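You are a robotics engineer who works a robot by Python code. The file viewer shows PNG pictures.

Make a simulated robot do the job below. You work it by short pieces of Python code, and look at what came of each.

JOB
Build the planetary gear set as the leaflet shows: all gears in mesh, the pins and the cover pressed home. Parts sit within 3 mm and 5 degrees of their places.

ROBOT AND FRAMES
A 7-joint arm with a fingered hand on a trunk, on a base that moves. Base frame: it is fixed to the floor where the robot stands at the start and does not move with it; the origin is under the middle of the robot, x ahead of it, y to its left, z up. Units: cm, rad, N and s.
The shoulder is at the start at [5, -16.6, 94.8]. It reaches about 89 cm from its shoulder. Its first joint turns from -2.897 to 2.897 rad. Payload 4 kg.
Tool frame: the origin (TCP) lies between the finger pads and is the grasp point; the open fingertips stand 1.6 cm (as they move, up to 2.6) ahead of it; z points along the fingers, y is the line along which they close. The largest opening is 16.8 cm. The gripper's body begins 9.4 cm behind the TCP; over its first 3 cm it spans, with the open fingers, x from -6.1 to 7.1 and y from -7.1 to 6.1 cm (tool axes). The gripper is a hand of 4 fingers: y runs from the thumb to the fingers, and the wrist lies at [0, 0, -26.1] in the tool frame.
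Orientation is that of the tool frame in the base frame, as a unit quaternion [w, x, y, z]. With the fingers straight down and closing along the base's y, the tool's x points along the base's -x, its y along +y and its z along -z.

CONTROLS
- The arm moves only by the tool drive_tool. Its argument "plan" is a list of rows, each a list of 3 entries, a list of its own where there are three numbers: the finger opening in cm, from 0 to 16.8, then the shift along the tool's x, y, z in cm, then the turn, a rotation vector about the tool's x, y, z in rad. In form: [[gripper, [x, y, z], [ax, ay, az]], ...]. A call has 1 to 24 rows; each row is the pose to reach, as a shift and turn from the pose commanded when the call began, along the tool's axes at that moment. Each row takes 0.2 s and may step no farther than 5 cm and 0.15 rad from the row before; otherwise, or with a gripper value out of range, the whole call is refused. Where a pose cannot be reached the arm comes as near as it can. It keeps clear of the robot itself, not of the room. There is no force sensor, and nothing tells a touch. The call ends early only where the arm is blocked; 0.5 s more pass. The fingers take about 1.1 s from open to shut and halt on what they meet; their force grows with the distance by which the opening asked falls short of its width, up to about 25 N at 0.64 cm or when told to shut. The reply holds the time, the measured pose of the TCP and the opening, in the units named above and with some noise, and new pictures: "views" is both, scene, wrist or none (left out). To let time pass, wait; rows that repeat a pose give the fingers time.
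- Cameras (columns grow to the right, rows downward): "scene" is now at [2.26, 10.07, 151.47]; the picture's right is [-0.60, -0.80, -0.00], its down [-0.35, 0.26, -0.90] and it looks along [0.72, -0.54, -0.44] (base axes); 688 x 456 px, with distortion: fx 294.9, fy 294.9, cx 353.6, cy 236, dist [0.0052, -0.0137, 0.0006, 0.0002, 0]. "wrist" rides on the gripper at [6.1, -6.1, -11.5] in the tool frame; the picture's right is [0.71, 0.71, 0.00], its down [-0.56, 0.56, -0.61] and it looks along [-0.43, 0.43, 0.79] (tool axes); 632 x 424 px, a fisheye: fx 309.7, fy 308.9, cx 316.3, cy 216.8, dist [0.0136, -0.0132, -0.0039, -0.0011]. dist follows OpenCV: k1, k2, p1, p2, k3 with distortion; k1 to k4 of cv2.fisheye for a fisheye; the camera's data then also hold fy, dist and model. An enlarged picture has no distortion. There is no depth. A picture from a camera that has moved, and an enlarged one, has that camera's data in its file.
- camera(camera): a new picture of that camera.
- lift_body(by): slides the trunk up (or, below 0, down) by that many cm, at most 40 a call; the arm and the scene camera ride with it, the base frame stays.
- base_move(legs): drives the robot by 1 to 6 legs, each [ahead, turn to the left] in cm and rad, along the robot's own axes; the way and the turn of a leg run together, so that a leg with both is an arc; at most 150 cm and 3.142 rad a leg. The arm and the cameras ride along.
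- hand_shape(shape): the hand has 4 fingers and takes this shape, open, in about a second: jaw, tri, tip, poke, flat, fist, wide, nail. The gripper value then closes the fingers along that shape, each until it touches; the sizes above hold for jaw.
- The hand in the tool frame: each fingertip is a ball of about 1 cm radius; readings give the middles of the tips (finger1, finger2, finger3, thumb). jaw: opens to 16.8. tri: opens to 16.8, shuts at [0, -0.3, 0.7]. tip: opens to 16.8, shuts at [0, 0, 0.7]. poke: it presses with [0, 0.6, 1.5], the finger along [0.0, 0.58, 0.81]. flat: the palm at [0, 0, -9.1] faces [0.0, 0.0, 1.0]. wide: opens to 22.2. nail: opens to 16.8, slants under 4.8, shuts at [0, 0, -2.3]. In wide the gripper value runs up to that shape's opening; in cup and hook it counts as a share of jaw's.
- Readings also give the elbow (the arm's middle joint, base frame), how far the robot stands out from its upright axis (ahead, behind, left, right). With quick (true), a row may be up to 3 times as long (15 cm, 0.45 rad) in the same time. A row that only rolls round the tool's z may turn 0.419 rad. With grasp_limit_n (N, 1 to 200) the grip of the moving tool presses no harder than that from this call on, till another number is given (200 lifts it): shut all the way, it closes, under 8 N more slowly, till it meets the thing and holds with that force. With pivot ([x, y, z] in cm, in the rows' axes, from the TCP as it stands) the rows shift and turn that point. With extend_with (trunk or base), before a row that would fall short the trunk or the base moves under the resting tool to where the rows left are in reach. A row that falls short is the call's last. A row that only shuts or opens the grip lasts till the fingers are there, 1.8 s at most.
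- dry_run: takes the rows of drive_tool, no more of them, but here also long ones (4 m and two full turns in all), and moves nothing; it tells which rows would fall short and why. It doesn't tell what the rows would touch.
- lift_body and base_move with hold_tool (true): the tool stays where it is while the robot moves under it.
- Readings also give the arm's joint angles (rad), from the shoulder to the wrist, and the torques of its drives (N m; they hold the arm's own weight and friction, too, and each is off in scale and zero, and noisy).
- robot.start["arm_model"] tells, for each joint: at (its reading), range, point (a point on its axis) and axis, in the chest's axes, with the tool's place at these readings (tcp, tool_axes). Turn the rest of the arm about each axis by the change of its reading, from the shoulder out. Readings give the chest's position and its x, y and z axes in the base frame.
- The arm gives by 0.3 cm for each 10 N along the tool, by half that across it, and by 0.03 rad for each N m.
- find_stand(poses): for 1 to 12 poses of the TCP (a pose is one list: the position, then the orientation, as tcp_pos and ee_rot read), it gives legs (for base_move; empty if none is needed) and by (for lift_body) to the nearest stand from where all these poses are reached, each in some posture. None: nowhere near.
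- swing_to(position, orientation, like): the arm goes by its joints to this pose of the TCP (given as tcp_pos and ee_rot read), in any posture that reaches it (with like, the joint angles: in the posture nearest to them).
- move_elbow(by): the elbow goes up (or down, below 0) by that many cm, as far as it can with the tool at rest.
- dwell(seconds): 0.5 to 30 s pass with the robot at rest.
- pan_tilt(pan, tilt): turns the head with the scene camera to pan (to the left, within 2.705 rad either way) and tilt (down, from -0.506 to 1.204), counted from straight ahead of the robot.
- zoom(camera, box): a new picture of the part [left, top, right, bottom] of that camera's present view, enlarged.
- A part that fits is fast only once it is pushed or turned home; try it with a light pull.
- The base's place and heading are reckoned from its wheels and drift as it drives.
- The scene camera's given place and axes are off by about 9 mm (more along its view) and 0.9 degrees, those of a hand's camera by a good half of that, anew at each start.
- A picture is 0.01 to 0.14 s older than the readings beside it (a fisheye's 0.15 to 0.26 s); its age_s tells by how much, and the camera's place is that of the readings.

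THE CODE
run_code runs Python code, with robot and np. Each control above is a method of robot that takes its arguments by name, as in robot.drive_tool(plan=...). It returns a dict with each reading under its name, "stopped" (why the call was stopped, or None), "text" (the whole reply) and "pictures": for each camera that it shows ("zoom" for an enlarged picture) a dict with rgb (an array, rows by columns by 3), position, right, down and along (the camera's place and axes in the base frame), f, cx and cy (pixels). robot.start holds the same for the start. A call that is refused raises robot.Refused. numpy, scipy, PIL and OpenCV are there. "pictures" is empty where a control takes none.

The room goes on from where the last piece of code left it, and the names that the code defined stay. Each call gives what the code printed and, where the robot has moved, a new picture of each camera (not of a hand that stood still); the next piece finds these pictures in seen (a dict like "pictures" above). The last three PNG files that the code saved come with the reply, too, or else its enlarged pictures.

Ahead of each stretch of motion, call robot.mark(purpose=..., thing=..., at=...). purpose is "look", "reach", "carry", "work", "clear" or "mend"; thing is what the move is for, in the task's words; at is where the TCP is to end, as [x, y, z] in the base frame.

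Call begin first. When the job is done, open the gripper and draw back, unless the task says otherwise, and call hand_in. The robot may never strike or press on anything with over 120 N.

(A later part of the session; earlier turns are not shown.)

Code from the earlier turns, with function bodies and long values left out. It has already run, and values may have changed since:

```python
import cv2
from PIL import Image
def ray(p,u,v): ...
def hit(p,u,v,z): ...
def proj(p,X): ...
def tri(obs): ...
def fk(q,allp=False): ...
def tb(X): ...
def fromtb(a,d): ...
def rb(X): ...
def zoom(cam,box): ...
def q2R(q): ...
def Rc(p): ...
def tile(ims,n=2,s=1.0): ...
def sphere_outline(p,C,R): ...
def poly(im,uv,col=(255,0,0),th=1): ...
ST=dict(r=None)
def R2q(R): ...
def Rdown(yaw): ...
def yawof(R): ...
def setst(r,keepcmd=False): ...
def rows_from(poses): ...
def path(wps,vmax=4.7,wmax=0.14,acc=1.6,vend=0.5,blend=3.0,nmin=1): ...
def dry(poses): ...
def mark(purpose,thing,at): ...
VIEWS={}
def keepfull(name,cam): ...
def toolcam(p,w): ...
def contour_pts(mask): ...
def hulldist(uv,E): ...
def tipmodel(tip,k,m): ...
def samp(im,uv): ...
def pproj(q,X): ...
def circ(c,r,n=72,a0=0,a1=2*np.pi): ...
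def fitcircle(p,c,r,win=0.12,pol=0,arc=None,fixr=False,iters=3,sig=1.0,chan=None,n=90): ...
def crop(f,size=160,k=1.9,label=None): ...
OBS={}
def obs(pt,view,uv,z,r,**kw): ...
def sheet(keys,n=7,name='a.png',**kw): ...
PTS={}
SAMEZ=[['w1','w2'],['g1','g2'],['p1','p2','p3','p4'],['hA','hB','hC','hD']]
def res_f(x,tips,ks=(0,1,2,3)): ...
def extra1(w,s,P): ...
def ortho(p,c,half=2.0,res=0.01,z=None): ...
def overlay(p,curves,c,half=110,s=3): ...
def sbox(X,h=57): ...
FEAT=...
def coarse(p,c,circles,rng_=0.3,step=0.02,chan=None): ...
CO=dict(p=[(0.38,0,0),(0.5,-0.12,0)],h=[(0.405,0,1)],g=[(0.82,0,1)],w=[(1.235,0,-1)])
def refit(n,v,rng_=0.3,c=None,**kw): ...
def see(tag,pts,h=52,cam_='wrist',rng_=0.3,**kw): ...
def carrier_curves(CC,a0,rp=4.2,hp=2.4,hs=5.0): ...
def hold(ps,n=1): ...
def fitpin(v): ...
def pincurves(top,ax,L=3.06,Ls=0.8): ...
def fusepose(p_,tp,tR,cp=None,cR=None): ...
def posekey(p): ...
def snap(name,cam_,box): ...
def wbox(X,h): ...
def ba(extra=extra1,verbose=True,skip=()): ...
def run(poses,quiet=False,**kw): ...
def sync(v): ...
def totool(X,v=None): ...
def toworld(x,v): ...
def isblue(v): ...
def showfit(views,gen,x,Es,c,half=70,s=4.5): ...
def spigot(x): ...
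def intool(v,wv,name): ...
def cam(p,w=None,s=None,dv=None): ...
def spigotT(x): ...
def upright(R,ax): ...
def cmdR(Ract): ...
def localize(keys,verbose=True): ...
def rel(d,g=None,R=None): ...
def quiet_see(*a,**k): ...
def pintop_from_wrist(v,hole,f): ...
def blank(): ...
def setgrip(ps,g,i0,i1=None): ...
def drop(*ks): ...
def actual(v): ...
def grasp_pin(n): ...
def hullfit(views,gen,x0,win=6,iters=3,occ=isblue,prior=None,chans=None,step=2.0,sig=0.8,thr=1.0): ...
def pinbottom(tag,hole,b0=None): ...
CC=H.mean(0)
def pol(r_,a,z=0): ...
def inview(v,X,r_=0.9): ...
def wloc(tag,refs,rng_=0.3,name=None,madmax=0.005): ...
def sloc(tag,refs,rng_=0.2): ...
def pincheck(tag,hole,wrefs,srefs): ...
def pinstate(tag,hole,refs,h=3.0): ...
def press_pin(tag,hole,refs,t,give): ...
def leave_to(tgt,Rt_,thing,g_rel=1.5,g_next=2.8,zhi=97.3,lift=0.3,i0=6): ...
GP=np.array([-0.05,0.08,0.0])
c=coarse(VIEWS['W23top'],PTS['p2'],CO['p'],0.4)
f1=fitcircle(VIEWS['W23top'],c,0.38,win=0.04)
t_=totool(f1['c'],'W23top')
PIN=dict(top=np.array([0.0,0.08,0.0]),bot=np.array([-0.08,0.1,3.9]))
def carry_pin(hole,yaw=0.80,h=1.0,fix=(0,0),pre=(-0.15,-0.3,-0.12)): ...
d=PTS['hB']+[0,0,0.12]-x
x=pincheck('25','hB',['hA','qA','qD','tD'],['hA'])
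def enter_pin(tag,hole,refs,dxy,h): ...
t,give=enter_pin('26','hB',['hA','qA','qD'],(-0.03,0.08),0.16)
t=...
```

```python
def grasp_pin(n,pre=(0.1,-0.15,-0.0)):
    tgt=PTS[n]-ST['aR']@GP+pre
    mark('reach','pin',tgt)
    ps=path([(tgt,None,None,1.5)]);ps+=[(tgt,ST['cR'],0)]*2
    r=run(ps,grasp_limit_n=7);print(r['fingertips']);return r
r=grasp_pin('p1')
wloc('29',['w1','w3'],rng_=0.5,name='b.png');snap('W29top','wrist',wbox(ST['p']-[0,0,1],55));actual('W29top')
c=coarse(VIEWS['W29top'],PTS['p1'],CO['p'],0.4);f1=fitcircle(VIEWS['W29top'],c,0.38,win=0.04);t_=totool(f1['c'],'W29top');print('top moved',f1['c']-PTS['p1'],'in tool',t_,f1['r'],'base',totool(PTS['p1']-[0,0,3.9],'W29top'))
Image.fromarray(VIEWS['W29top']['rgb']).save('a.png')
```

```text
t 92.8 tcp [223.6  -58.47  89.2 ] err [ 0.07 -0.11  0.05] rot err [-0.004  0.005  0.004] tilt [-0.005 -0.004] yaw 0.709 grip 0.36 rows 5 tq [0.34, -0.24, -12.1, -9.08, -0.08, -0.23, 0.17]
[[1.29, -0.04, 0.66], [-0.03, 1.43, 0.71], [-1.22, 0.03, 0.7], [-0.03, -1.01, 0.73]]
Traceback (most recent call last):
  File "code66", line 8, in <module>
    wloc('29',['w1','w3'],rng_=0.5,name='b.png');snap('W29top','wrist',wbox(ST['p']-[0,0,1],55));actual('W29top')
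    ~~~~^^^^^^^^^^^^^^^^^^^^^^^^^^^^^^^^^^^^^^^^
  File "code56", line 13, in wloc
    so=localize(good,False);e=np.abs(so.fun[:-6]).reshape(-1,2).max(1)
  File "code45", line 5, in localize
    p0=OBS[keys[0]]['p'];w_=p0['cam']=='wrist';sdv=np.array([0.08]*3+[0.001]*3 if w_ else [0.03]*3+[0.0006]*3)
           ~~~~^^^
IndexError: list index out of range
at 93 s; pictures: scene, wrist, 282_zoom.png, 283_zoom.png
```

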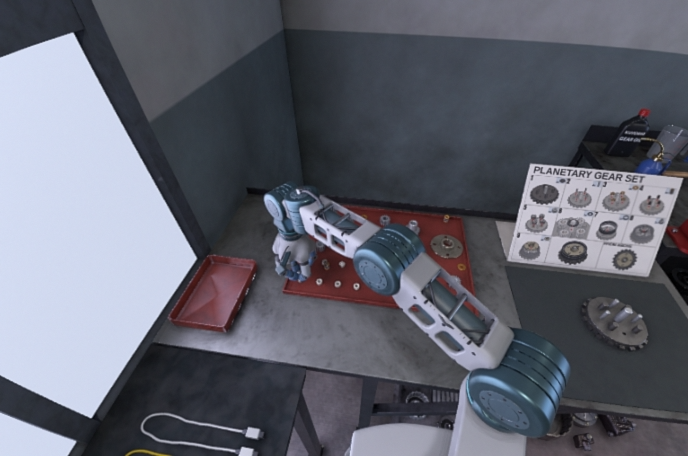

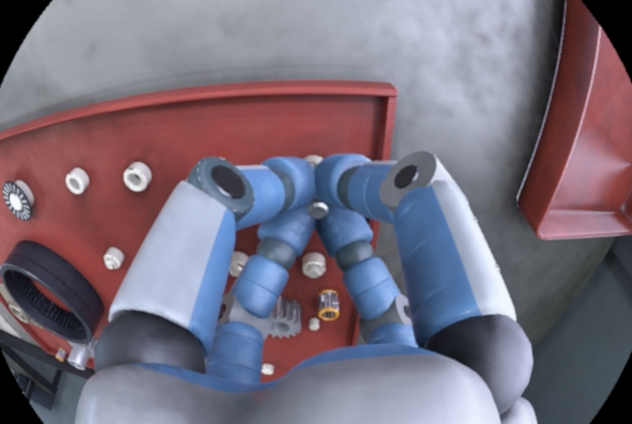

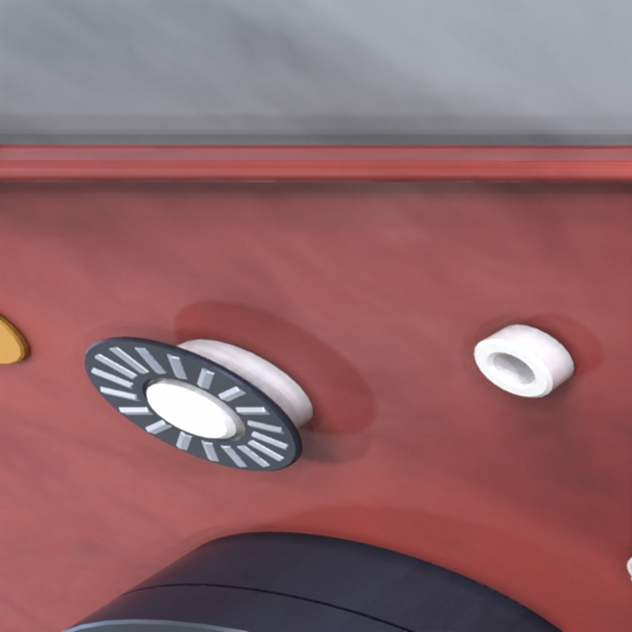

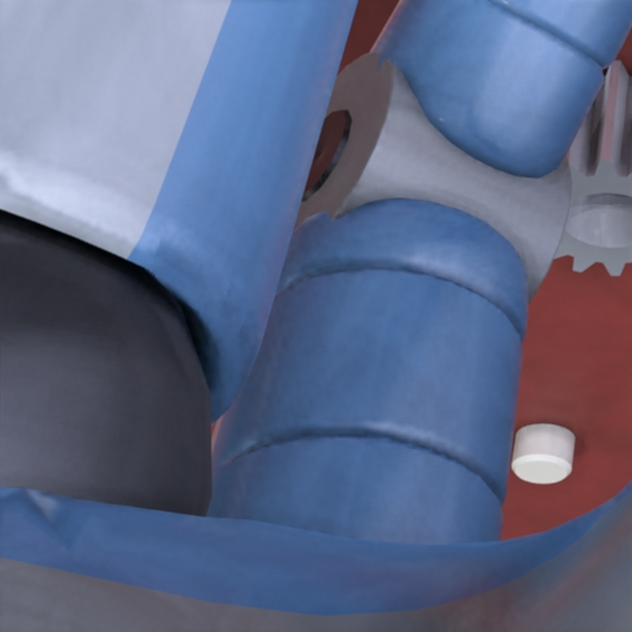

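```python
drop(*[a for a in OBS if a[1].startswith('W29')])
for i in '1234': PTS['o'+i]=PTS['p'+i]-[0,0,3.02];FEAT['o'+i]=dict(r=0.42,win=0.06,pol=1)
CO['o']=[(0.42,0,1)]
k=see('W29',['o3','o4'],rng_=0.4);sheet(k,4,name='b.png',k=3,size=220)
localize(k);drop(*k)
snap('W29top','wrist',wbox(ST['p']-[0,0,1],55));actual('W29top')
c=coarse(VIEWS['W29top'],PTS['p1'],CO['p'],0.4);f1=fitcircle(VIEWS['W29top'],c,0.38,win=0.04);t_=totool(f1['c'],'W29top');print('top moved',f1['c']-PTS['p1'],'in tool',t_,f1['r'],'base',totool(PTS['p1']-[0,0,3.9],'W29top'))
Image.fromarray(VIEWS['W29top']['rgb']).save('a.png')
```

```text
o3 d [0.11  0.022] r 0.447 mad 0.002
o4 d [0.086 0.006] r 0.443 mad 0.003
loc wrist [-0.117 -0.026 -0.01 ] [-0. -0. -0.] res [-0.4  0.7  0.4 -0.8]
actual [223.49  -58.434  89.204] tilt [-0.004 -0.004] yaw 0.708 diff to cmd [-0.042 -0.078  0.05 ]
top moved [ 0.254 -0.26   0.   ] in tool [0.078 0.232 0.049] 0.36880811909257566 base [ 0.076 -0.13   3.949]
at 93 s; pictures: b.png, a.png
```

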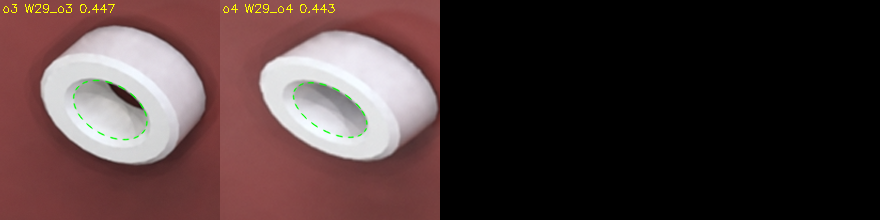

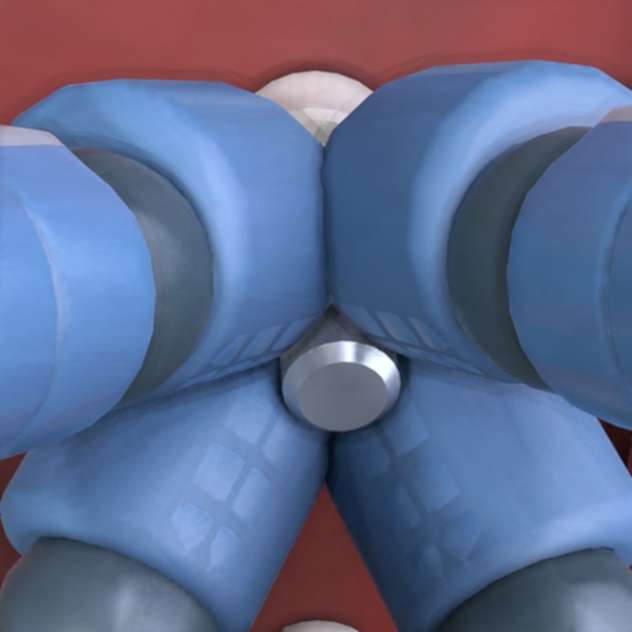

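```python
PIN=dict(top=np.array([0.03,0.2,0.0]),bot=np.array([0.0,0.1,3.92]))
def carry_pin(hole,yaw=0.80,h=1.0,fix=(0,0),pre=(-0.05,-0.15,-0.1)):
    Rg=Rdown(yaw);tgt=PTS[hole]+[0,0,h]-Rg@PIN['bot']+pre;Rc_=Rdown(yaw)
    mark('carry','pin',tgt);p0=ST['cp']+[*fix,0]
    hi=np.r_[tgt[:2],98.0];c0=ST['cp'].copy();ST['cp']=p0
    ps=[(p0,ST['cR'],0)]+path([(p0+[0,0,1.3],None,0,0.9),(np.r_[p0[:2],97.5],None,0),(hi,Rc_,0),(tgt+[0,0,1.5],Rc_,0),(tgt,Rc_,0,1.2)],blend=3);ST['cp']=c0
    return run(hold(ps),grasp_limit_n=25)
r=carry_pin('hA',yaw=0.80-np.pi/2,fix=(-0.2,0.22),h=1.1);print(r['fingertips'])
x=pincheck('30','hA',['qA','tB','qB'],['hA','tB'])
```

```text
t 99.6 tcp [138.49 -46.67  92.41] err [0.07 0.01 0.23] rot err [0.002 0.006 0.004] tilt [-0.006  0.002] yaw -0.767 grip 0.35 rows 28 tq [0.73, -0.61, -11.27, -8.69, -0.08, 0.0, 0.15]
[[1.17, -0.03, 0.56], [-0.01, 1.28, 0.77], [-1.05, -0.04, 0.68], [-0.07, -0.91, 0.54]]
wloc ['qA', 'tB', 'qB'] [ 0.086 -0.013 -0.105] [ 0. -0. -0.] res [-0.1 -1.4  0.6  3.1 -0.5 -0.9]
sloc ['hA', 'tB'] res [-0.9  0.6  1.  -0.6]
actual [138.568 -46.584  92.249] tilt [-0.005  0.003] yaw -0.767 diff to cmd [0.144 0.095 0.067]
bot-hole (wrist) [ 0.076 -0.043  1.067]
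top in tool [ 0.104  0.327 -0.   ] 0.379
scene [ 0.005 -0.099  1.067] tool [-0.012  0.189  3.92 ]
at 100 s; pictures: scene, wrist, a.png
```

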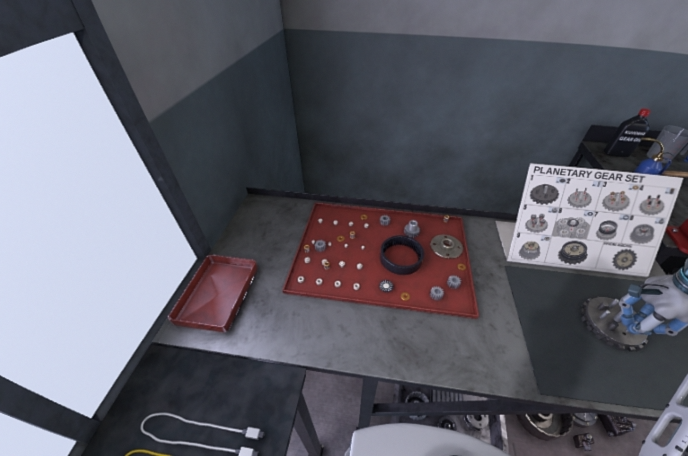

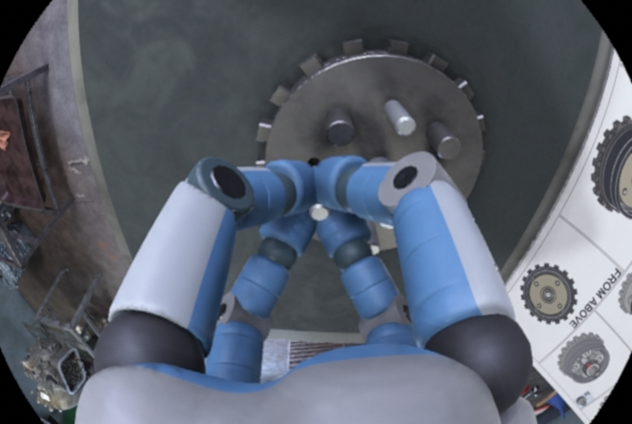

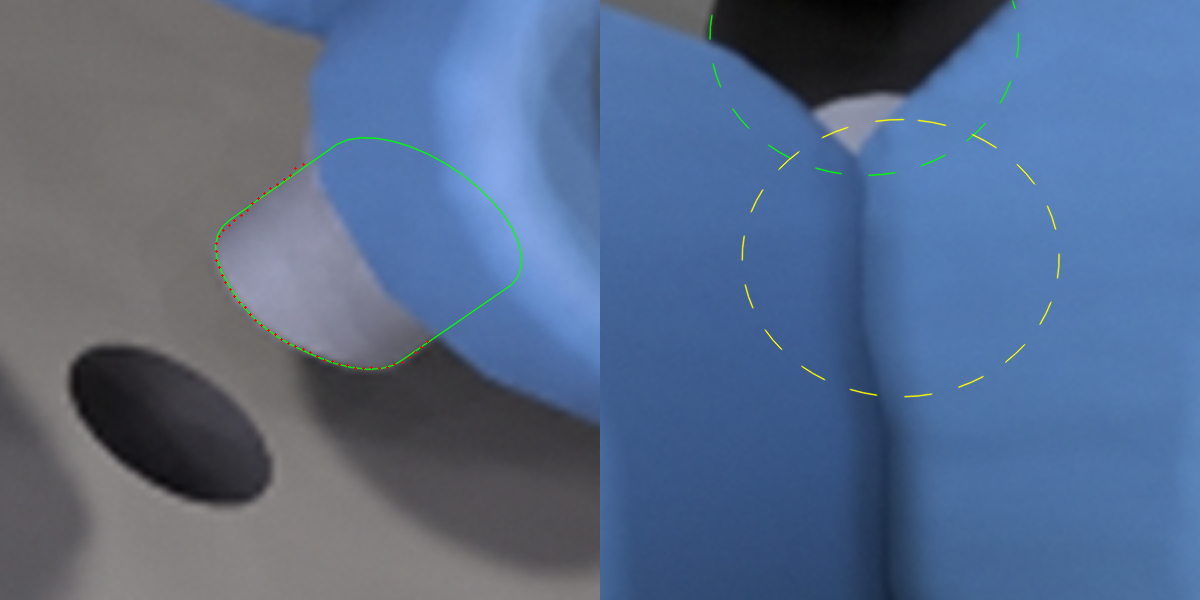

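```python
xb=PTS['hA']+[0.07,-0.06,1.127];PIN['bot']=totool(xb,'W30top');PIN['top']=np.array([0.13,0.30,-0.05]);print(PIN)
Ra=upright(ST['aR'],PIN['bot']-PIN['top']);tgt=PTS['hA']+[0,0,0.15]-Ra@PIN['bot'];print(tgt-ST['cp'],Ra[:2,2])
mark('carry','pin',tgt);Rn=cmdR(Ra);d=tgt-ST['cp']
r=run(hold([rel(d*[0.8,0.8,0.4],R=Rn),rel(d,R=Rn)],1))
x=pincheck('31','hA',['qA','tB','qB'],['tB'])
```

```text
{'top': array([ 0.13,  0.3 , -0.05]), 'bot': array([0.007, 0.116, 3.86 ])}
[-0.05   0.286 -0.989] [-0.01  -0.056]
t 100.7 tcp [138.5  -46.44  91.35] err [-0.02 -0.14  0.09] rot err [-0.004  0.005  0.002] tilt [-0.01  -0.063] yaw -0.768 grip 0.38 rows 3 tq [0.76, -0.38, -10.95, -8.65, -0.21, -0.17, 0.13]
wloc ['qA', 'tB', 'qB'] [ 0.033  0.033 -0.036] [ 0. -0. -0.] res [-0.5 -1.7  0.9  3.1 -0.4 -0.5]
sloc ['tB'] res [ 0.1 -0. ]
actual [138.505 -46.292  91.36 ] tilt [-0.008 -0.063] yaw -0.769 diff to cmd [-0.012  0.005  0.099]
bot-hole (wrist) [-0.006 -0.022  0.251]
top in tool [ 0.128  0.298 -0.05 ] 0.376
scene [-0.007 -0.013  0.251] tool [0.    0.11  3.859]
at 101 s; pictures: scene, wrist, a.png
```

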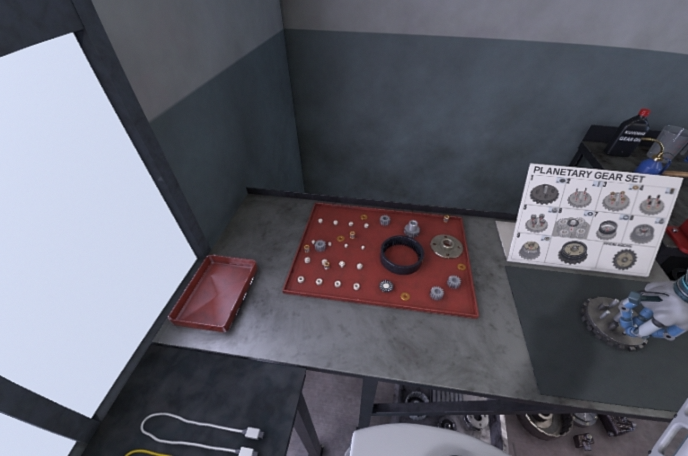

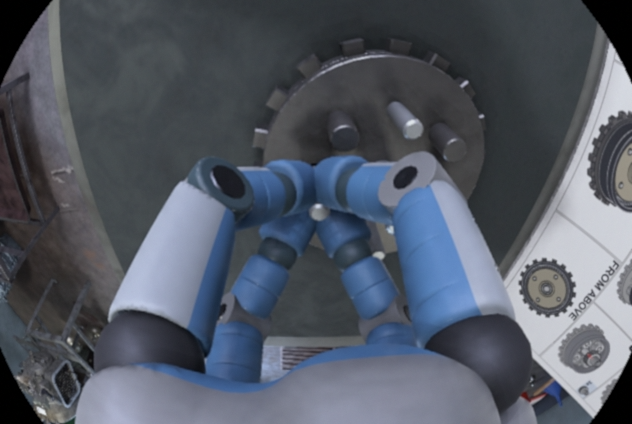

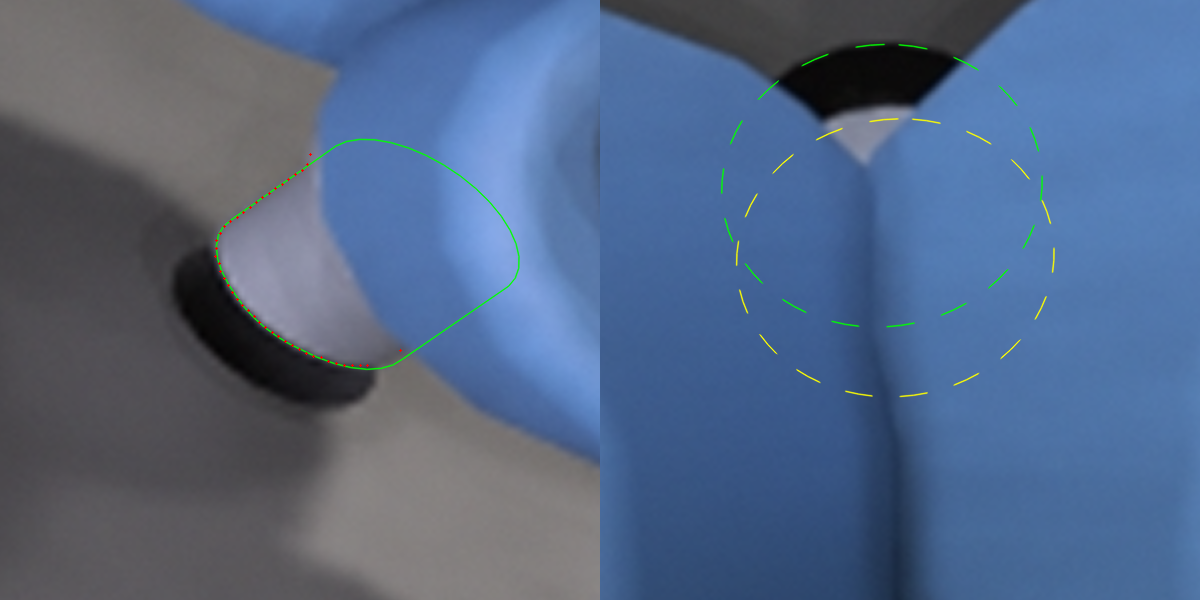

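```python
t,give=enter_pin('32','hA',['qA','qB','tB'],(-0.02,0.01),0.27)
if t[2]<3.75 and give<0.42: t=press_pin('33','hA',['qA','qB','tB'],t,give)
```

```text
t 102.1 tcp [138.46 -46.4   90.91] err [-0.03 -0.12  0.47] rot err [-0.003  0.003  0.001] tilt [-0.008 -0.062] yaw -0.769 grip 0.36 rows 4 tq [0.41, -0.61, -8.7, -6.57, -0.1, -0.43, 0.16]
wloc ['qA', 'qB', 'tB'] [ 0.019  0.027 -0.018] [ 0. -0. -0.] res [-0.6 -1.7 -0.5 -0.5  1.1  2.9]
actual [138.453 -46.302  90.816] diff to cmd [-0.033 -0.019  0.377] pin top over hole [-0.001  0.004  3.737] r 0.376 in tool [ 0.176  0.255 -0.164]
t 103.1 tcp [138.39 -46.46  90.14] err [-0.1  -0.17  1.04] rot err [-0.01   0.007  0.002] tilt [-0.013 -0.068] yaw -0.768 grip 0.38 rows 4 tq [-0.09, -0.55, -4.54, -3.28, 0.06, -1.04, 0.12]
wloc ['qA', 'qB', 'tB'] [ 0.03   0.049 -0.061] [ 0. -0. -0.] res [-0.6 -1.6 -0.7 -0.6  1.3  2.9]
actual [138.483 -46.322  90.107] diff to cmd [-0.002 -0.036  1.007] pin top over hole [ 0.002 -0.018  3.022] r 0.379 in tool [ 0.157  0.277 -0.156]
t 103.9 tcp [138.53 -46.41  90.26] err [ 0.04 -0.12 -0.09] rot err [-0.003  0.003  0.001] tilt [-0.008 -0.062] yaw -0.769 grip 0.4 rows 3 tq [-1.62, -1.83, -12.2, -9.9, -0.73, -0.09, 0.11]
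wloc ['qA', 'qB', 'tB'] [-0.009 -0.005 -0.087] [ 0. -0. -0.] res [-0.1 -1.3 -0.8 -0.6  0.9  2.5]
actual [138.523 -46.281  90.173] diff to cmd [ 0.037  0.005 -0.174] pin top over hole [ 0.003 -0.021  2.991] r 0.378 in tool [ 0.156  0.329 -0.058]
at 104 s; pictures: scene, wrist, a.png
```

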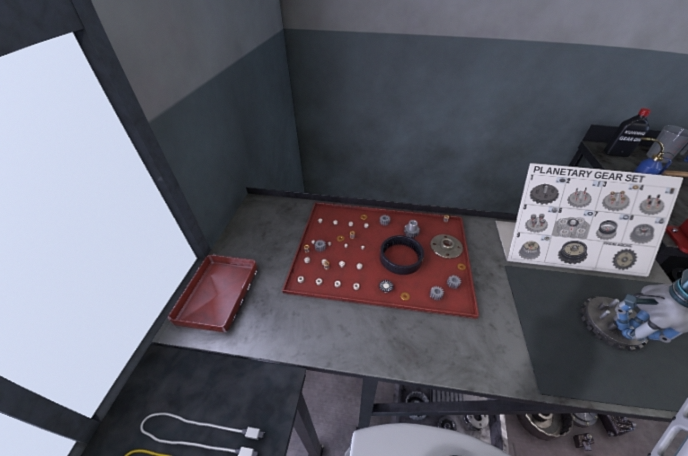

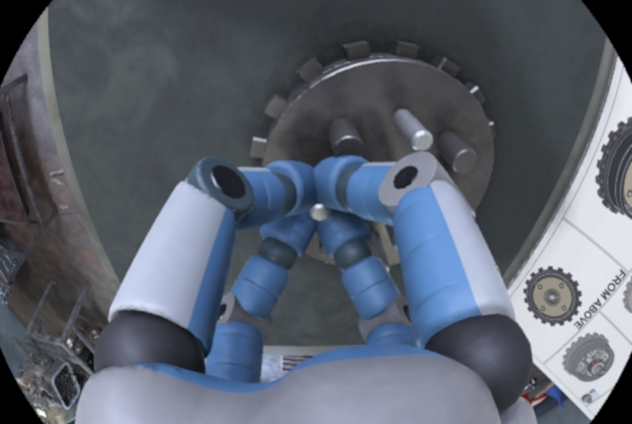

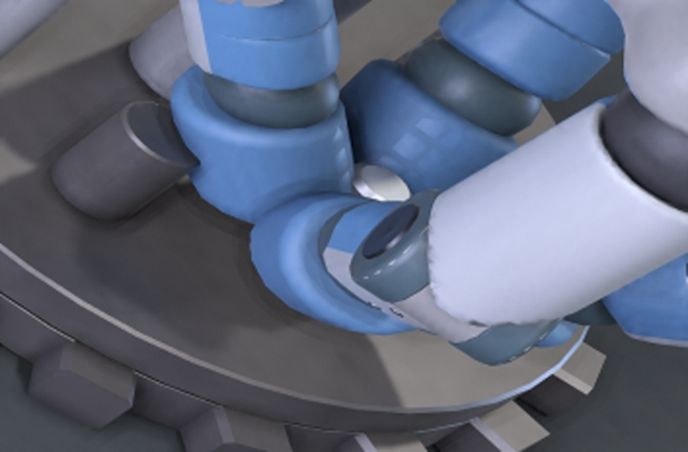

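```python
p0=ST['cp'].copy();mark('clear','pin',[138.5,-46.3,98])
r=run([rel([0,0,-0.1],1.5),rel([0,0,0.2],1.5)],quiet=True)
r=run(path([(np.r_[p0[:2],93],None,1.5),(np.r_[p0[:2],98],Rdown(-0.77),1.5)]))
mark('reach','washer',ST['cp'])
r=robot.hand_shape(shape='nail');setst(r,True);ST['g']=16.8;print(r['text'])
k=see('W34',['tA','tB','tC','tD','qA','qB','qC','qD','sh'],rng_=0.4)
sheet(k,9,size=140,name='b.png')
snap('W34','wrist',[200,20,480,240]);snap('S34','scene',sbox(CC+[0,0,6],70))
Image.fromarray(tile([VIEWS['W34']['rgb'],VIEWS['S34']['rgb']])).save('a.png')
```

```text
t 106.5 tcp [138.43 -46.4   98.06] err [-0.06 -0.11  0.06] rot err [-0.009  0.004  0.001] tilt [-0.004 -0.009] yaw -0.769 grip 1.59 rows 4 tq [1.03, -0.97, -10.64, -8.54, 0.1, -0.12, 0.1]
clock: 107.4
tcp_pos: [138.42, -46.39, 98.06]
ee_rot: [0.003, 0.927, -0.375, 0.0]
grip_width: 16.77
shape: nail
fingertips: [[11.51, 0.0, -0.49], [0.02, 9.24, 0.7], [-12.05, 0.0, -1.0], [-0.06, -9.15, 0.71]]
joint angles: [1.552, -0.934, 0.761, 1.021, -0.009, 1.353, 0.068]
joint torques: [0.55, -0.58, -10.7, -8.81, 0.07, -0.03, 0.15]
elbow: [157.08, -24.39, 126.59]
trunk travel left (down, up): [-58.6, 0.4]
robot x, y, heading: [187.92, -3.83, -1.661]
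stands out: [55.7, 26.4, 26.7, 56.3]
chest position: [187.79, -3.76, 110.07]
chest axes: [[-0.0914, -0.9958, 0.0], [0.9958, -0.0914, 0.0001], [-0.0001, 0.0, 1.0]]
head pan, tilt: [0.15, 0.798]
tA d [-0.115 -0.054] r 0.378 mad 0.001
tB d [-0.088 -0.024] r 0.378 mad 0.001
tC d [-0.106 -0.023] r 0.377 mad 0.001
tD d [-0.098 -0.022] r 0.380 mad 0.001
qA d [-0.142 -0.03 ] r 0.659 mad 0.004
qB d [-0.121 -0.048] r 0.639 mad 0.002
qC d [-0.145 -0.044] r 0.636 mad 0.001
qD d [-0.158 -0.016] r 0.638 mad 0.001
sh d [-0.133 -0.031] r 0.688 mad 0.004
at 107 s; pictures: scene, wrist, b.png, a.png
```

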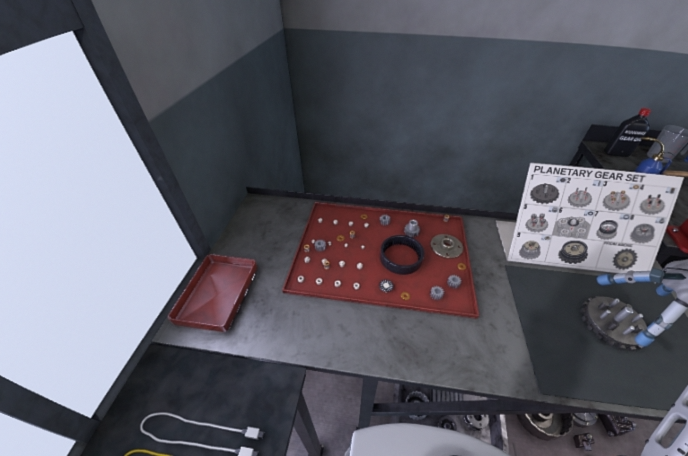

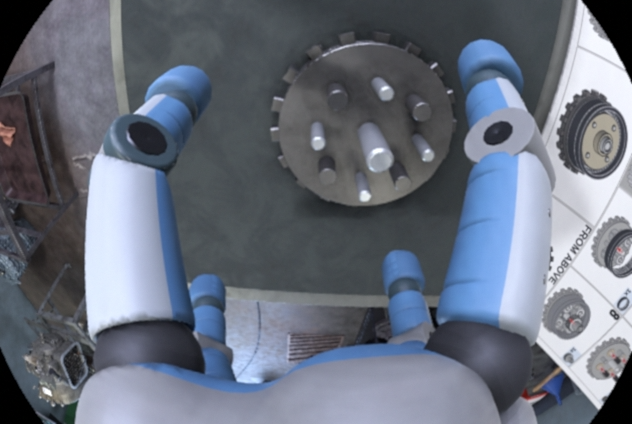

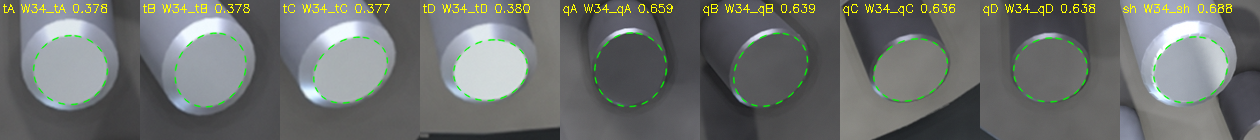

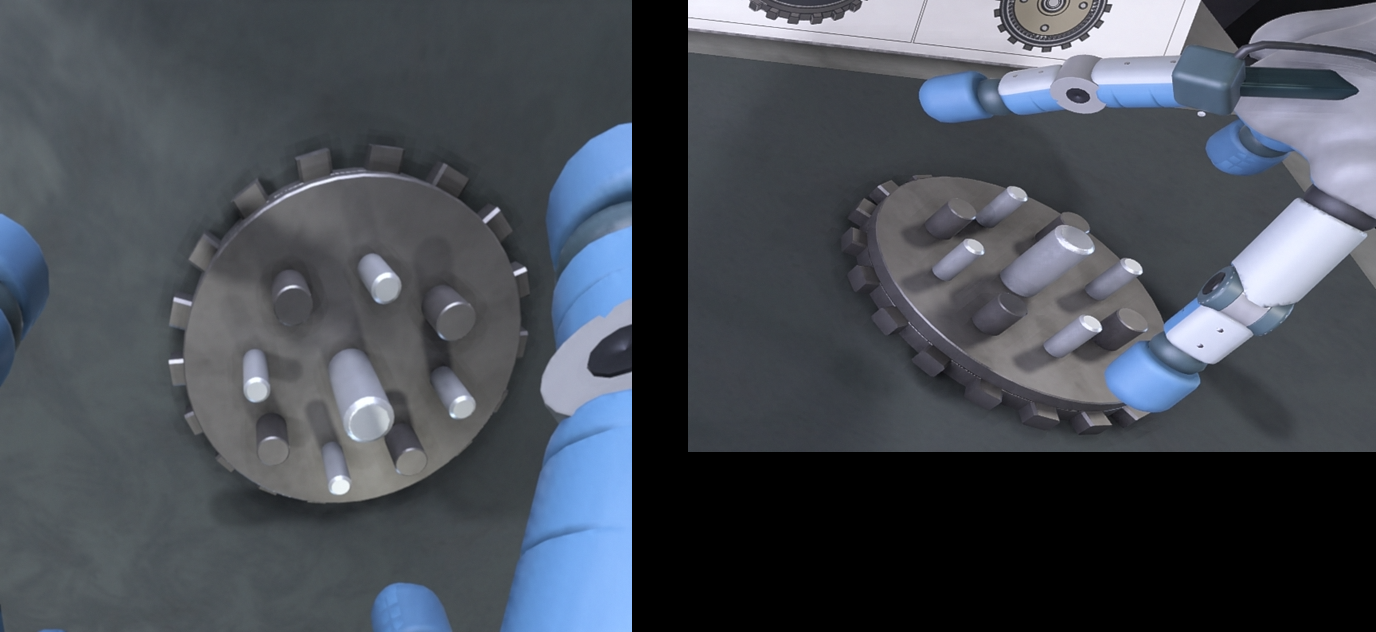

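```python
k2=see('S34',['tA','tB','tC','tD','qA','qB','qD','sh'],cam_='scene',rng_=0.2)
for a in k+k2:
    OBS[a]['sg']=2 if a[0][0] in 'qs' else 1
drop(('qA','W34_qA'))
SAMEZ.append(['tA','tB','tC','tD'])
def extra2(w,s,P):
    out=list(extra1(w,s,P));C_=np.mean([P['h'+n] for n in 'ABCD'],0)
    for i,n in enumerate('ABCD'):
        if 't'+n in P: out+=list((P['t'+n]-P['h'+n])[:2]/0.012)
        if 'q'+n in P:
            m=(P['h'+n]+P['h'+'ABCD'[(i+1)%4]])/2-C_;out+=list((P['q'+n]-C_-m*4.2/(4/np.sqrt(2)))[:2]/0.012)
    if 'sh' in P: out+=list((P['sh']-C_)[:2]/0.01)
    return np.array(out)
so=ba(extra2,verbose=False)
CC=np.mean([PTS['h'+n] for n in 'ABCD'],0);print(CC)
for n in ['tA','tB','tC','tD','qA','qB','qC','qD','sh']: print(n,PTS[n]-CC)
actual('W34')
S35=[snap('S35a','scene',[283,200,398,300]),snap('S35b','scene',[370,205,485,320])]
def ortho2(views,x0,x1,y0,y1,z,res=0.05):
    X=np.stack(np.broadcast_arrays(np.arange(x1,x0,-res)[None,:],np.arange(y0,y1,res)[:,None],z),-1).astype(float);out=np.zeros(X.shape,np.uint8)
    for p_ in views:
        uv=pproj(cam(p_),X).astype(np.float32);im=cv2.remap(p_['rgb'],uv[...,0],uv[...,1],cv2.INTER_CUBIC);m=im.sum(2)>0;out[m]=im[m]
    for x_ in np.arange(np.ceil(x0/5)*5,x1,5): u=int((x1-x_)/res);out[::6,u]=255;cv2.putText(out,'%d'%x_,(u+2,12),0,0.4,(255,255,0),1)
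    for y_ in np.arange(np.ceil(y0/5)*5,y1,5): u=int((y_-y0)/res);out[u,::6]=255;cv2.putText(out,'%d'%y_,(2,u-2),0,0.4,(255,255,0),1)
    return out
Image.fromarray(ortho2(S35,167,232,-94,-48,PTS['w1'][2]-0.1)).save('a.png')
```

```text
tA d [ 0.03  -0.021] r 0.392 mad 0.003
tB d [ 0.044 -0.015] r 0.388 mad 0.002
tC d [ 0.008 -0.021] r 0.388 mad 0.002
tD d [0.043 0.004] r 0.385 mad 0.001
qA d [-0.045  0.009] r 0.644 mad 0.004
qB d [0.004 0.03 ] r 0.660 mad 0.003
qD d [-0.011  0.014] r 0.658 mad 0.003
sh d [-0.003 -0.051] r 0.706 mad 0.002
w [ 0.042  0.052  0.042  0.001  0.003 -0.002] +- [0.057 0.057 0.233 0.001 0.001 0.001] s [ 0.499  0.77   0.92  -0.008  0.014  0.006]
rms 0.33 bad []
[138.058 -50.563  87.265]
tA [0.301 3.969 2.981]
tB [ 4.003 -0.307  2.978]
tC [-0.307 -3.989  2.981]
tD [-3.987  0.307  2.978]
qA [3.187 2.737 2.249]
qB [ 2.735 -3.186  2.248]
qC [-3.189 -2.733  2.249]
qD [-2.74   3.194  2.25 ]
sh [-0.001  0.001  4.817]
actual [138.463 -46.256  98.018] tilt [-0.002 -0.007] yaw -0.768 diff to cmd [-0.023  0.03   0.018]
at 107 s; pictures: a.png
```

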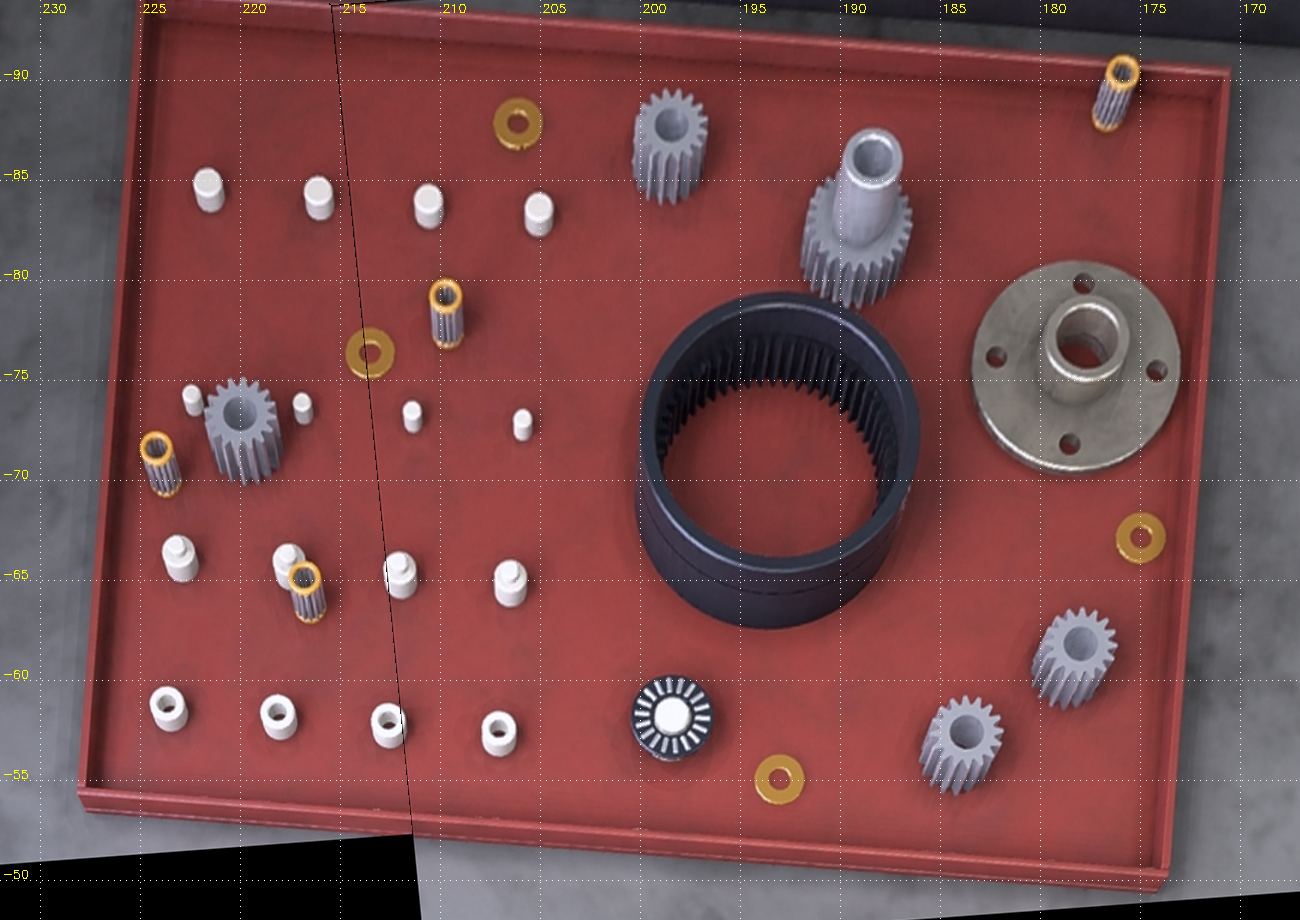

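```python
tgt=np.r_[PTS['w1'][:2],90.5]
mark('reach','washer',tgt)
ps=path([(np.r_[tgt[:2],97.5],Rdown(-0.87),3.5),(tgt,None,3.5)],blend=5);ps=setgrip(ps,3.5,0)
r=run(hold(ps));print(r['fingertips'])
wloc('36',['w1','g1','g2'],rng_=0.5,name='b.png');actual('W36_w1')
snap('W36','wrist',[215,90,415,290]);snap('S36','scene',sbox(tgt,60))
Image.fromarray(tile([VIEWS['W36']['rgb'],VIEWS['S36']['rgb']])).save('a.png')
```

```text
t 111.1 tcp [193.11 -55.18  90.45] err [ 0.03 -0.18 -0.05] rot err [-0.004  0.002 -0.004] tilt [-0.002 -0.004] yaw -0.874 grip 3.49 rows 17 tq [0.93, -1.08, -10.36, -8.05, -0.15, -0.18, 0.11]
[[12.38, 0.04, -1.31], [-0.04, 2.72, -2.36], [-12.36, -0.04, -1.29], [-0.02, -2.8, -2.25]]
wloc ['w1', 'g1'] [0.02  0.019 0.303] [0.    0.    0.001] res [-1.3 -0.4  0.6  0.3]
actual [193.14  -55.067  90.672] tilt [-0.001 -0.004] yaw -0.874 diff to cmd [ 0.058 -0.07   0.172]
at 111 s; pictures: scene, wrist, b.png, a.png
```

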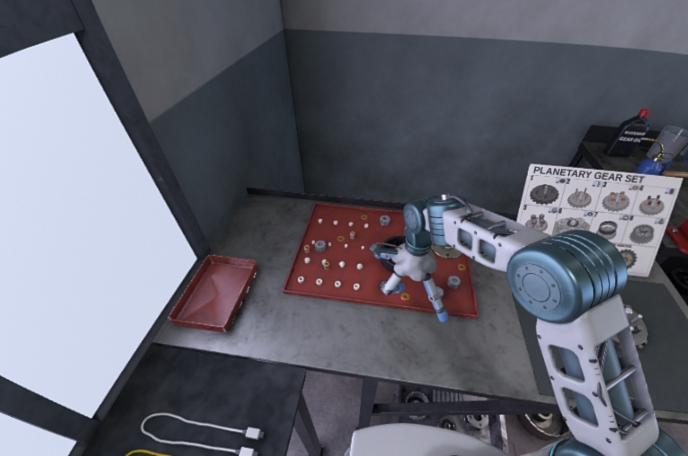

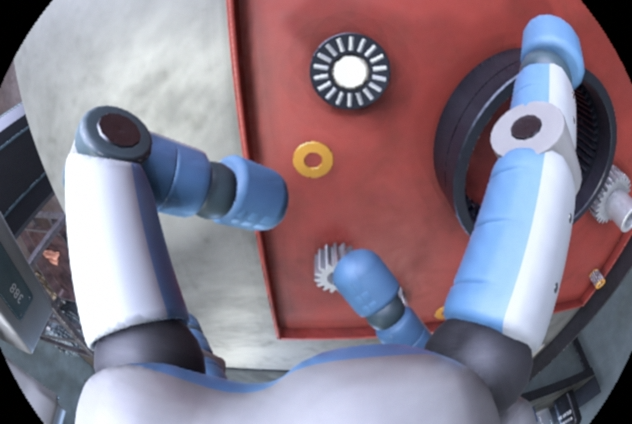

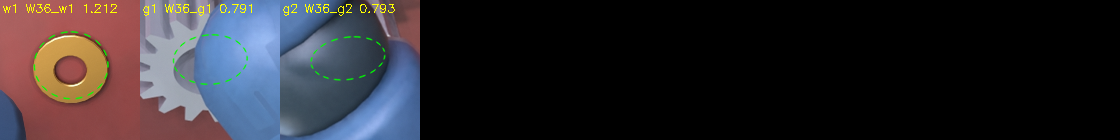

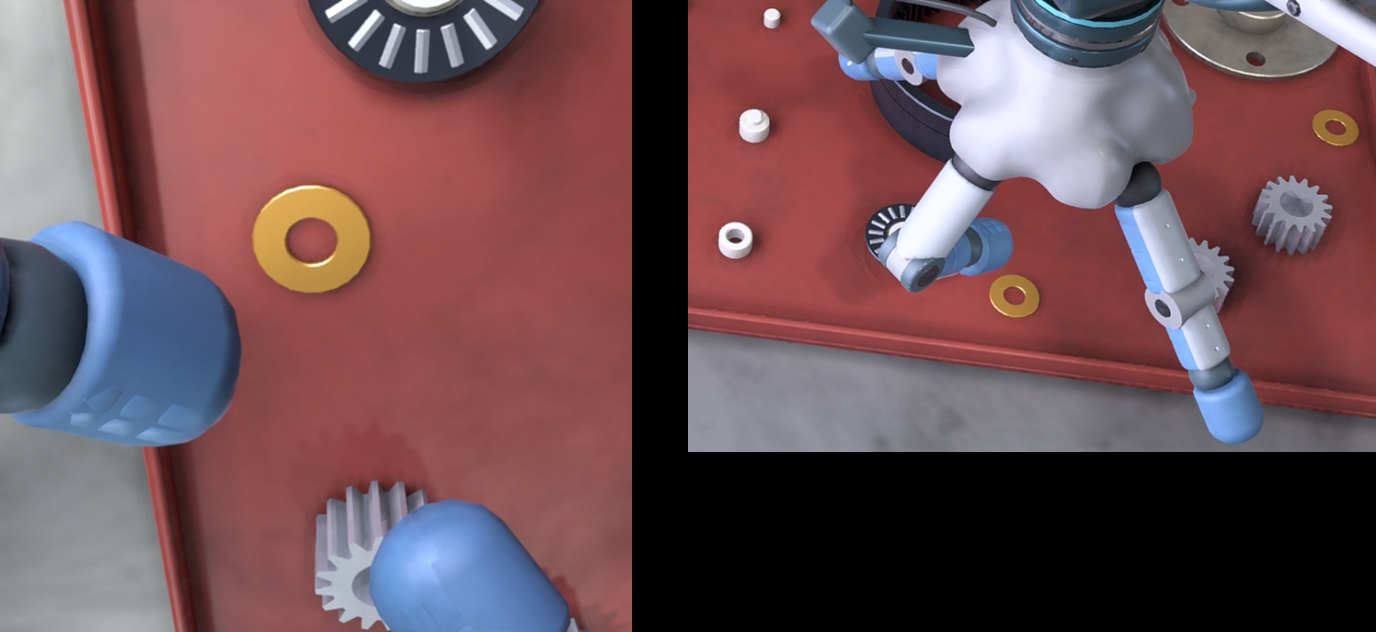

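```python
FEAT['w1']=FEAT['w2']=FEAT['w3']=FEAT['w4']=dict(r=1.225,win=0.12,chan=[0,1,0],pol=-1)
wloc('36',['w1'],rng_=0.5);actual('W36_w1')
zf=PTS['w1'][2]-0.07;print(zf)
tgt=np.r_[PTS['w1'][:2],zf-0.55]
mark('reach','washer',tgt)
r=run(hold(path([(tgt+[0,0,1.0],None,3.5),(tgt,None,3.5,0.5)],blend=0.5)));print(r['fingertips'])
wloc('37',['w1'],rng_=0.5,name='b.png');q=cam(VIEWS['W37_w1']);print(q['TP'],q['TP']-ST['cp'])
snap('W37','wrist',[215,130,415,330]);snap('S37','scene',sbox(tgt,70))
Image.fromarray(tile([VIEWS['W37']['rgb'],VIEWS['S37']['rgb']])).save('a.png')
```

```text
wloc ['w1'] [-0.1    0.049  0.048] [0. 0. 0.] res [-0.1  0.2]
actual [193.019 -55.037  90.416] tilt [-0.001 -0.004] yaw -0.875 diff to cmd [-0.12   0.03  -0.255]
85.25996431929447
t 112.4 tcp [193.05 -55.08  84.76] err [-0.03 -0.08  0.05] rot err [-0.005 -0.002 -0.005] tilt [ 0.002 -0.005] yaw -0.875 grip 3.49 rows 6 tq [0.63, -1.04, -9.99, -7.15, -0.09, -0.02, 0.12]
[[12.53, 0.03, -1.24], [-0.04, 2.72, -2.36], [-12.36, -0.04, -1.29], [-0.02, -2.8, -2.25]]
Traceback (most recent call last):
  File "code74", line 8, in <module>
    wloc('37',['w1'],rng_=0.5,name='b.png');q=cam(VIEWS['W37_w1']);print(q['TP'],q['TP']-ST['cp'])
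    ~~~~^^^^^^^^^^^^^^^^^^^^^^^^^^^^^^^^^^^
  File "code56", line 13, in wloc
    so=localize(good,False);e=np.abs(so.fun[:-6]).reshape(-1,2).max(1)
  File "code45", line 5, in localize
    p0=OBS[keys[0]]['p'];w_=p0['cam']=='wrist';sdv=np.array([0.08]*3+[0.001]*3 if w_ else [0.03]*3+[0.0006]*3)
           ~~~~^^^
IndexError: list index out of range
at 112 s; pictures: scene, wrist, 357_zoom.png, 359_zoom.png
```

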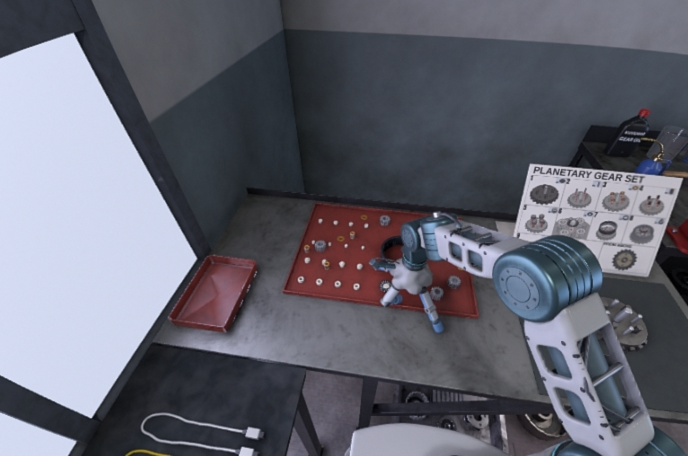

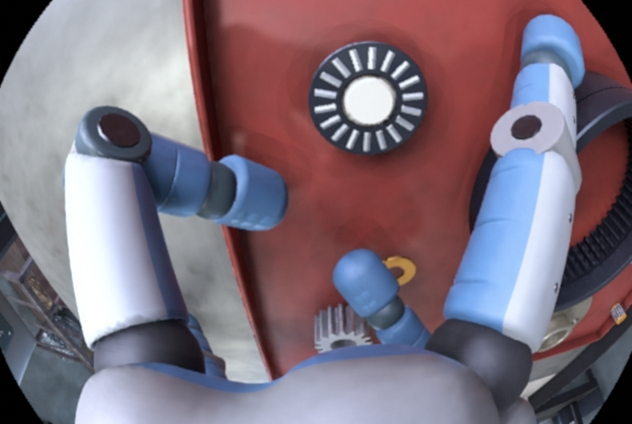

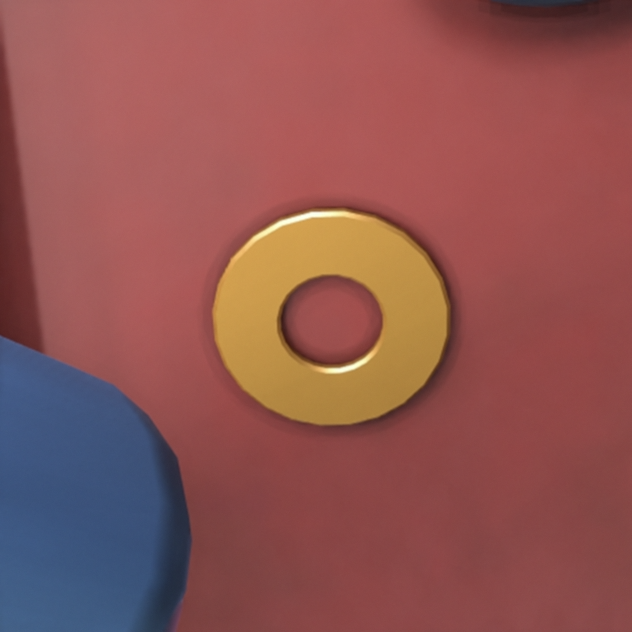

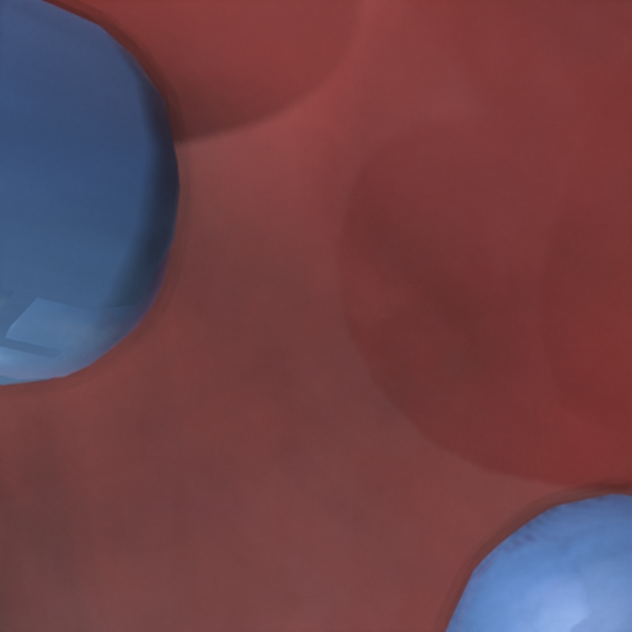

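```python
drop(*[a for a in OBS if a[1].startswith('W37')])
snap('W37','wrist',[215,130,435,350]);snap('S37','scene',sbox(tgt,50))
q=cam(VIEWS['W37']);print(hit(q,*proj(q,hit(cam(dict(VIEWS['W5'],tp=q['TP'],tR=q['TR']),dv=np.zeros(6)),398,270,zf+0.07))[0],zf+0.07))
tips=q['TP']+ST['tips']@q['TR'].T;print(tips)
im=VIEWS['W37']['rgb'].copy();im2=VIEWS['S37']['rgb'].copy()
for t_ in tips: poly(im,sphere_outline(q,t_,0.9),(255,255,0));poly(im2,sphere_outline(cam(VIEWS['S37']),t_,0.9),(255,255,0))
poly(im,proj(q,circ(PTS['w1'],1.225)),(0,255,0));poly(im2,proj(cam(VIEWS['S37']),circ(PTS['w1'],1.225)),(0,255,0))
Image.fromarray(tile([im,im2])).save('a.png')
print(ST['r']['text'])
```

```text
[189.302 -59.259  85.33 ]
[[201.061 -64.75   86.007]
 [190.93  -56.826  87.049]
 [185.145 -45.613  85.887]
 [195.177 -53.301  86.923]]
clock: 112.4
tcp_pos: [193.05, -55.08, 84.76]
ee_rot: [0.002, 0.906, -0.424, 0.002]
grip_width: 3.49
shape: nail
fingertips: [[12.53, 0.03, -1.24], [-0.04, 2.72, -2.36], [-12.36, -0.04, -1.29], [-0.02, -2.8, -2.25]]
joint angles: [1.232, -1.812, 0.829, 1.398, 0.003, 0.908, 1.36]
joint torques: [0.63, -1.04, -9.99, -7.15, -0.09, -0.02, 0.12]
elbow: [181.19, -32.78, 125.49]
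joints allow a turn about the tool's z of: [1.571, -4.363]
trunk travel left (down, up): [-58.6, 0.4]
robot x, y, heading: [187.92, -3.83, -1.661]
stands out: [61.2, 26.4, 26.7, 26.7]
chest position: [187.82, -3.72, 110.35]
chest axes: [[-0.0914, -0.9958, 0.0002], [0.9958, -0.0914, 0.0], [0.0, 0.0002, 1.0]]
head pan, tilt: [0.15, 0.798]
at 112 s; pictures: a.png
```

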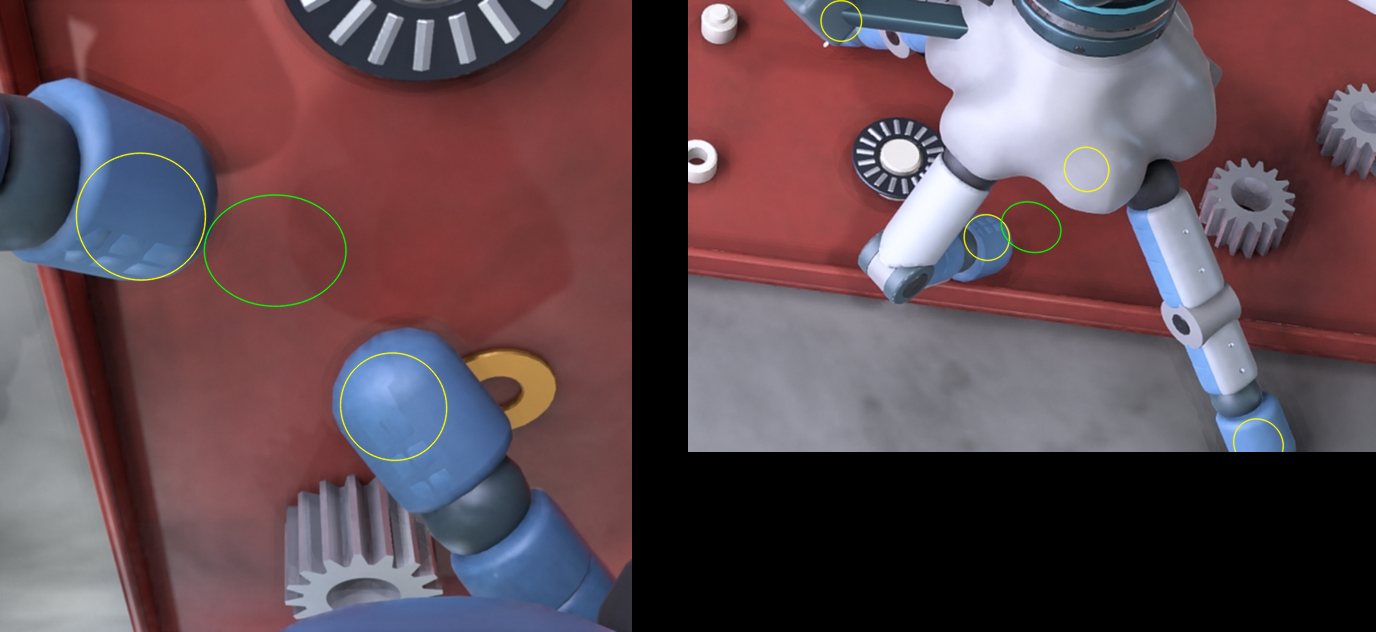

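```python
k=see('S37',['w2','w3','w4','g2','o3','o4'],cam_='scene',rng_=0.3);drop(*k)
S38=[snap('S38a','scene',[283,200,398,300]),snap('S38b','scene',[370,205,485,320])]
Image.fromarray(ortho2(S38,167,232,-94,-48,PTS['w1'][2]-0.1)).save('a.png')
snap('W37t','wrist',[215,140,325,250]);snap('W37u','wrist',[315,225,425,335])
Image.fromarray(tile([VIEWS['W37t']['rgb'],VIEWS['W37u']['rgb']])).save('b.png')
```

```text
w2 d [0.068 0.092] r 1.169 mad 0.004
w3 d [0.011 0.042] r 1.236 mad 0.006
w4 d [-0.003  0.027] r 1.240 mad 0.006
g2 d [0.004 0.017] r 0.827 mad 0.003
o3 d [-0.002  0.143] r 0.433 mad 0.003
o4 d [-0.01   0.139] r 0.434 mad 0.003
at 112 s; pictures: a.png, b.png
```

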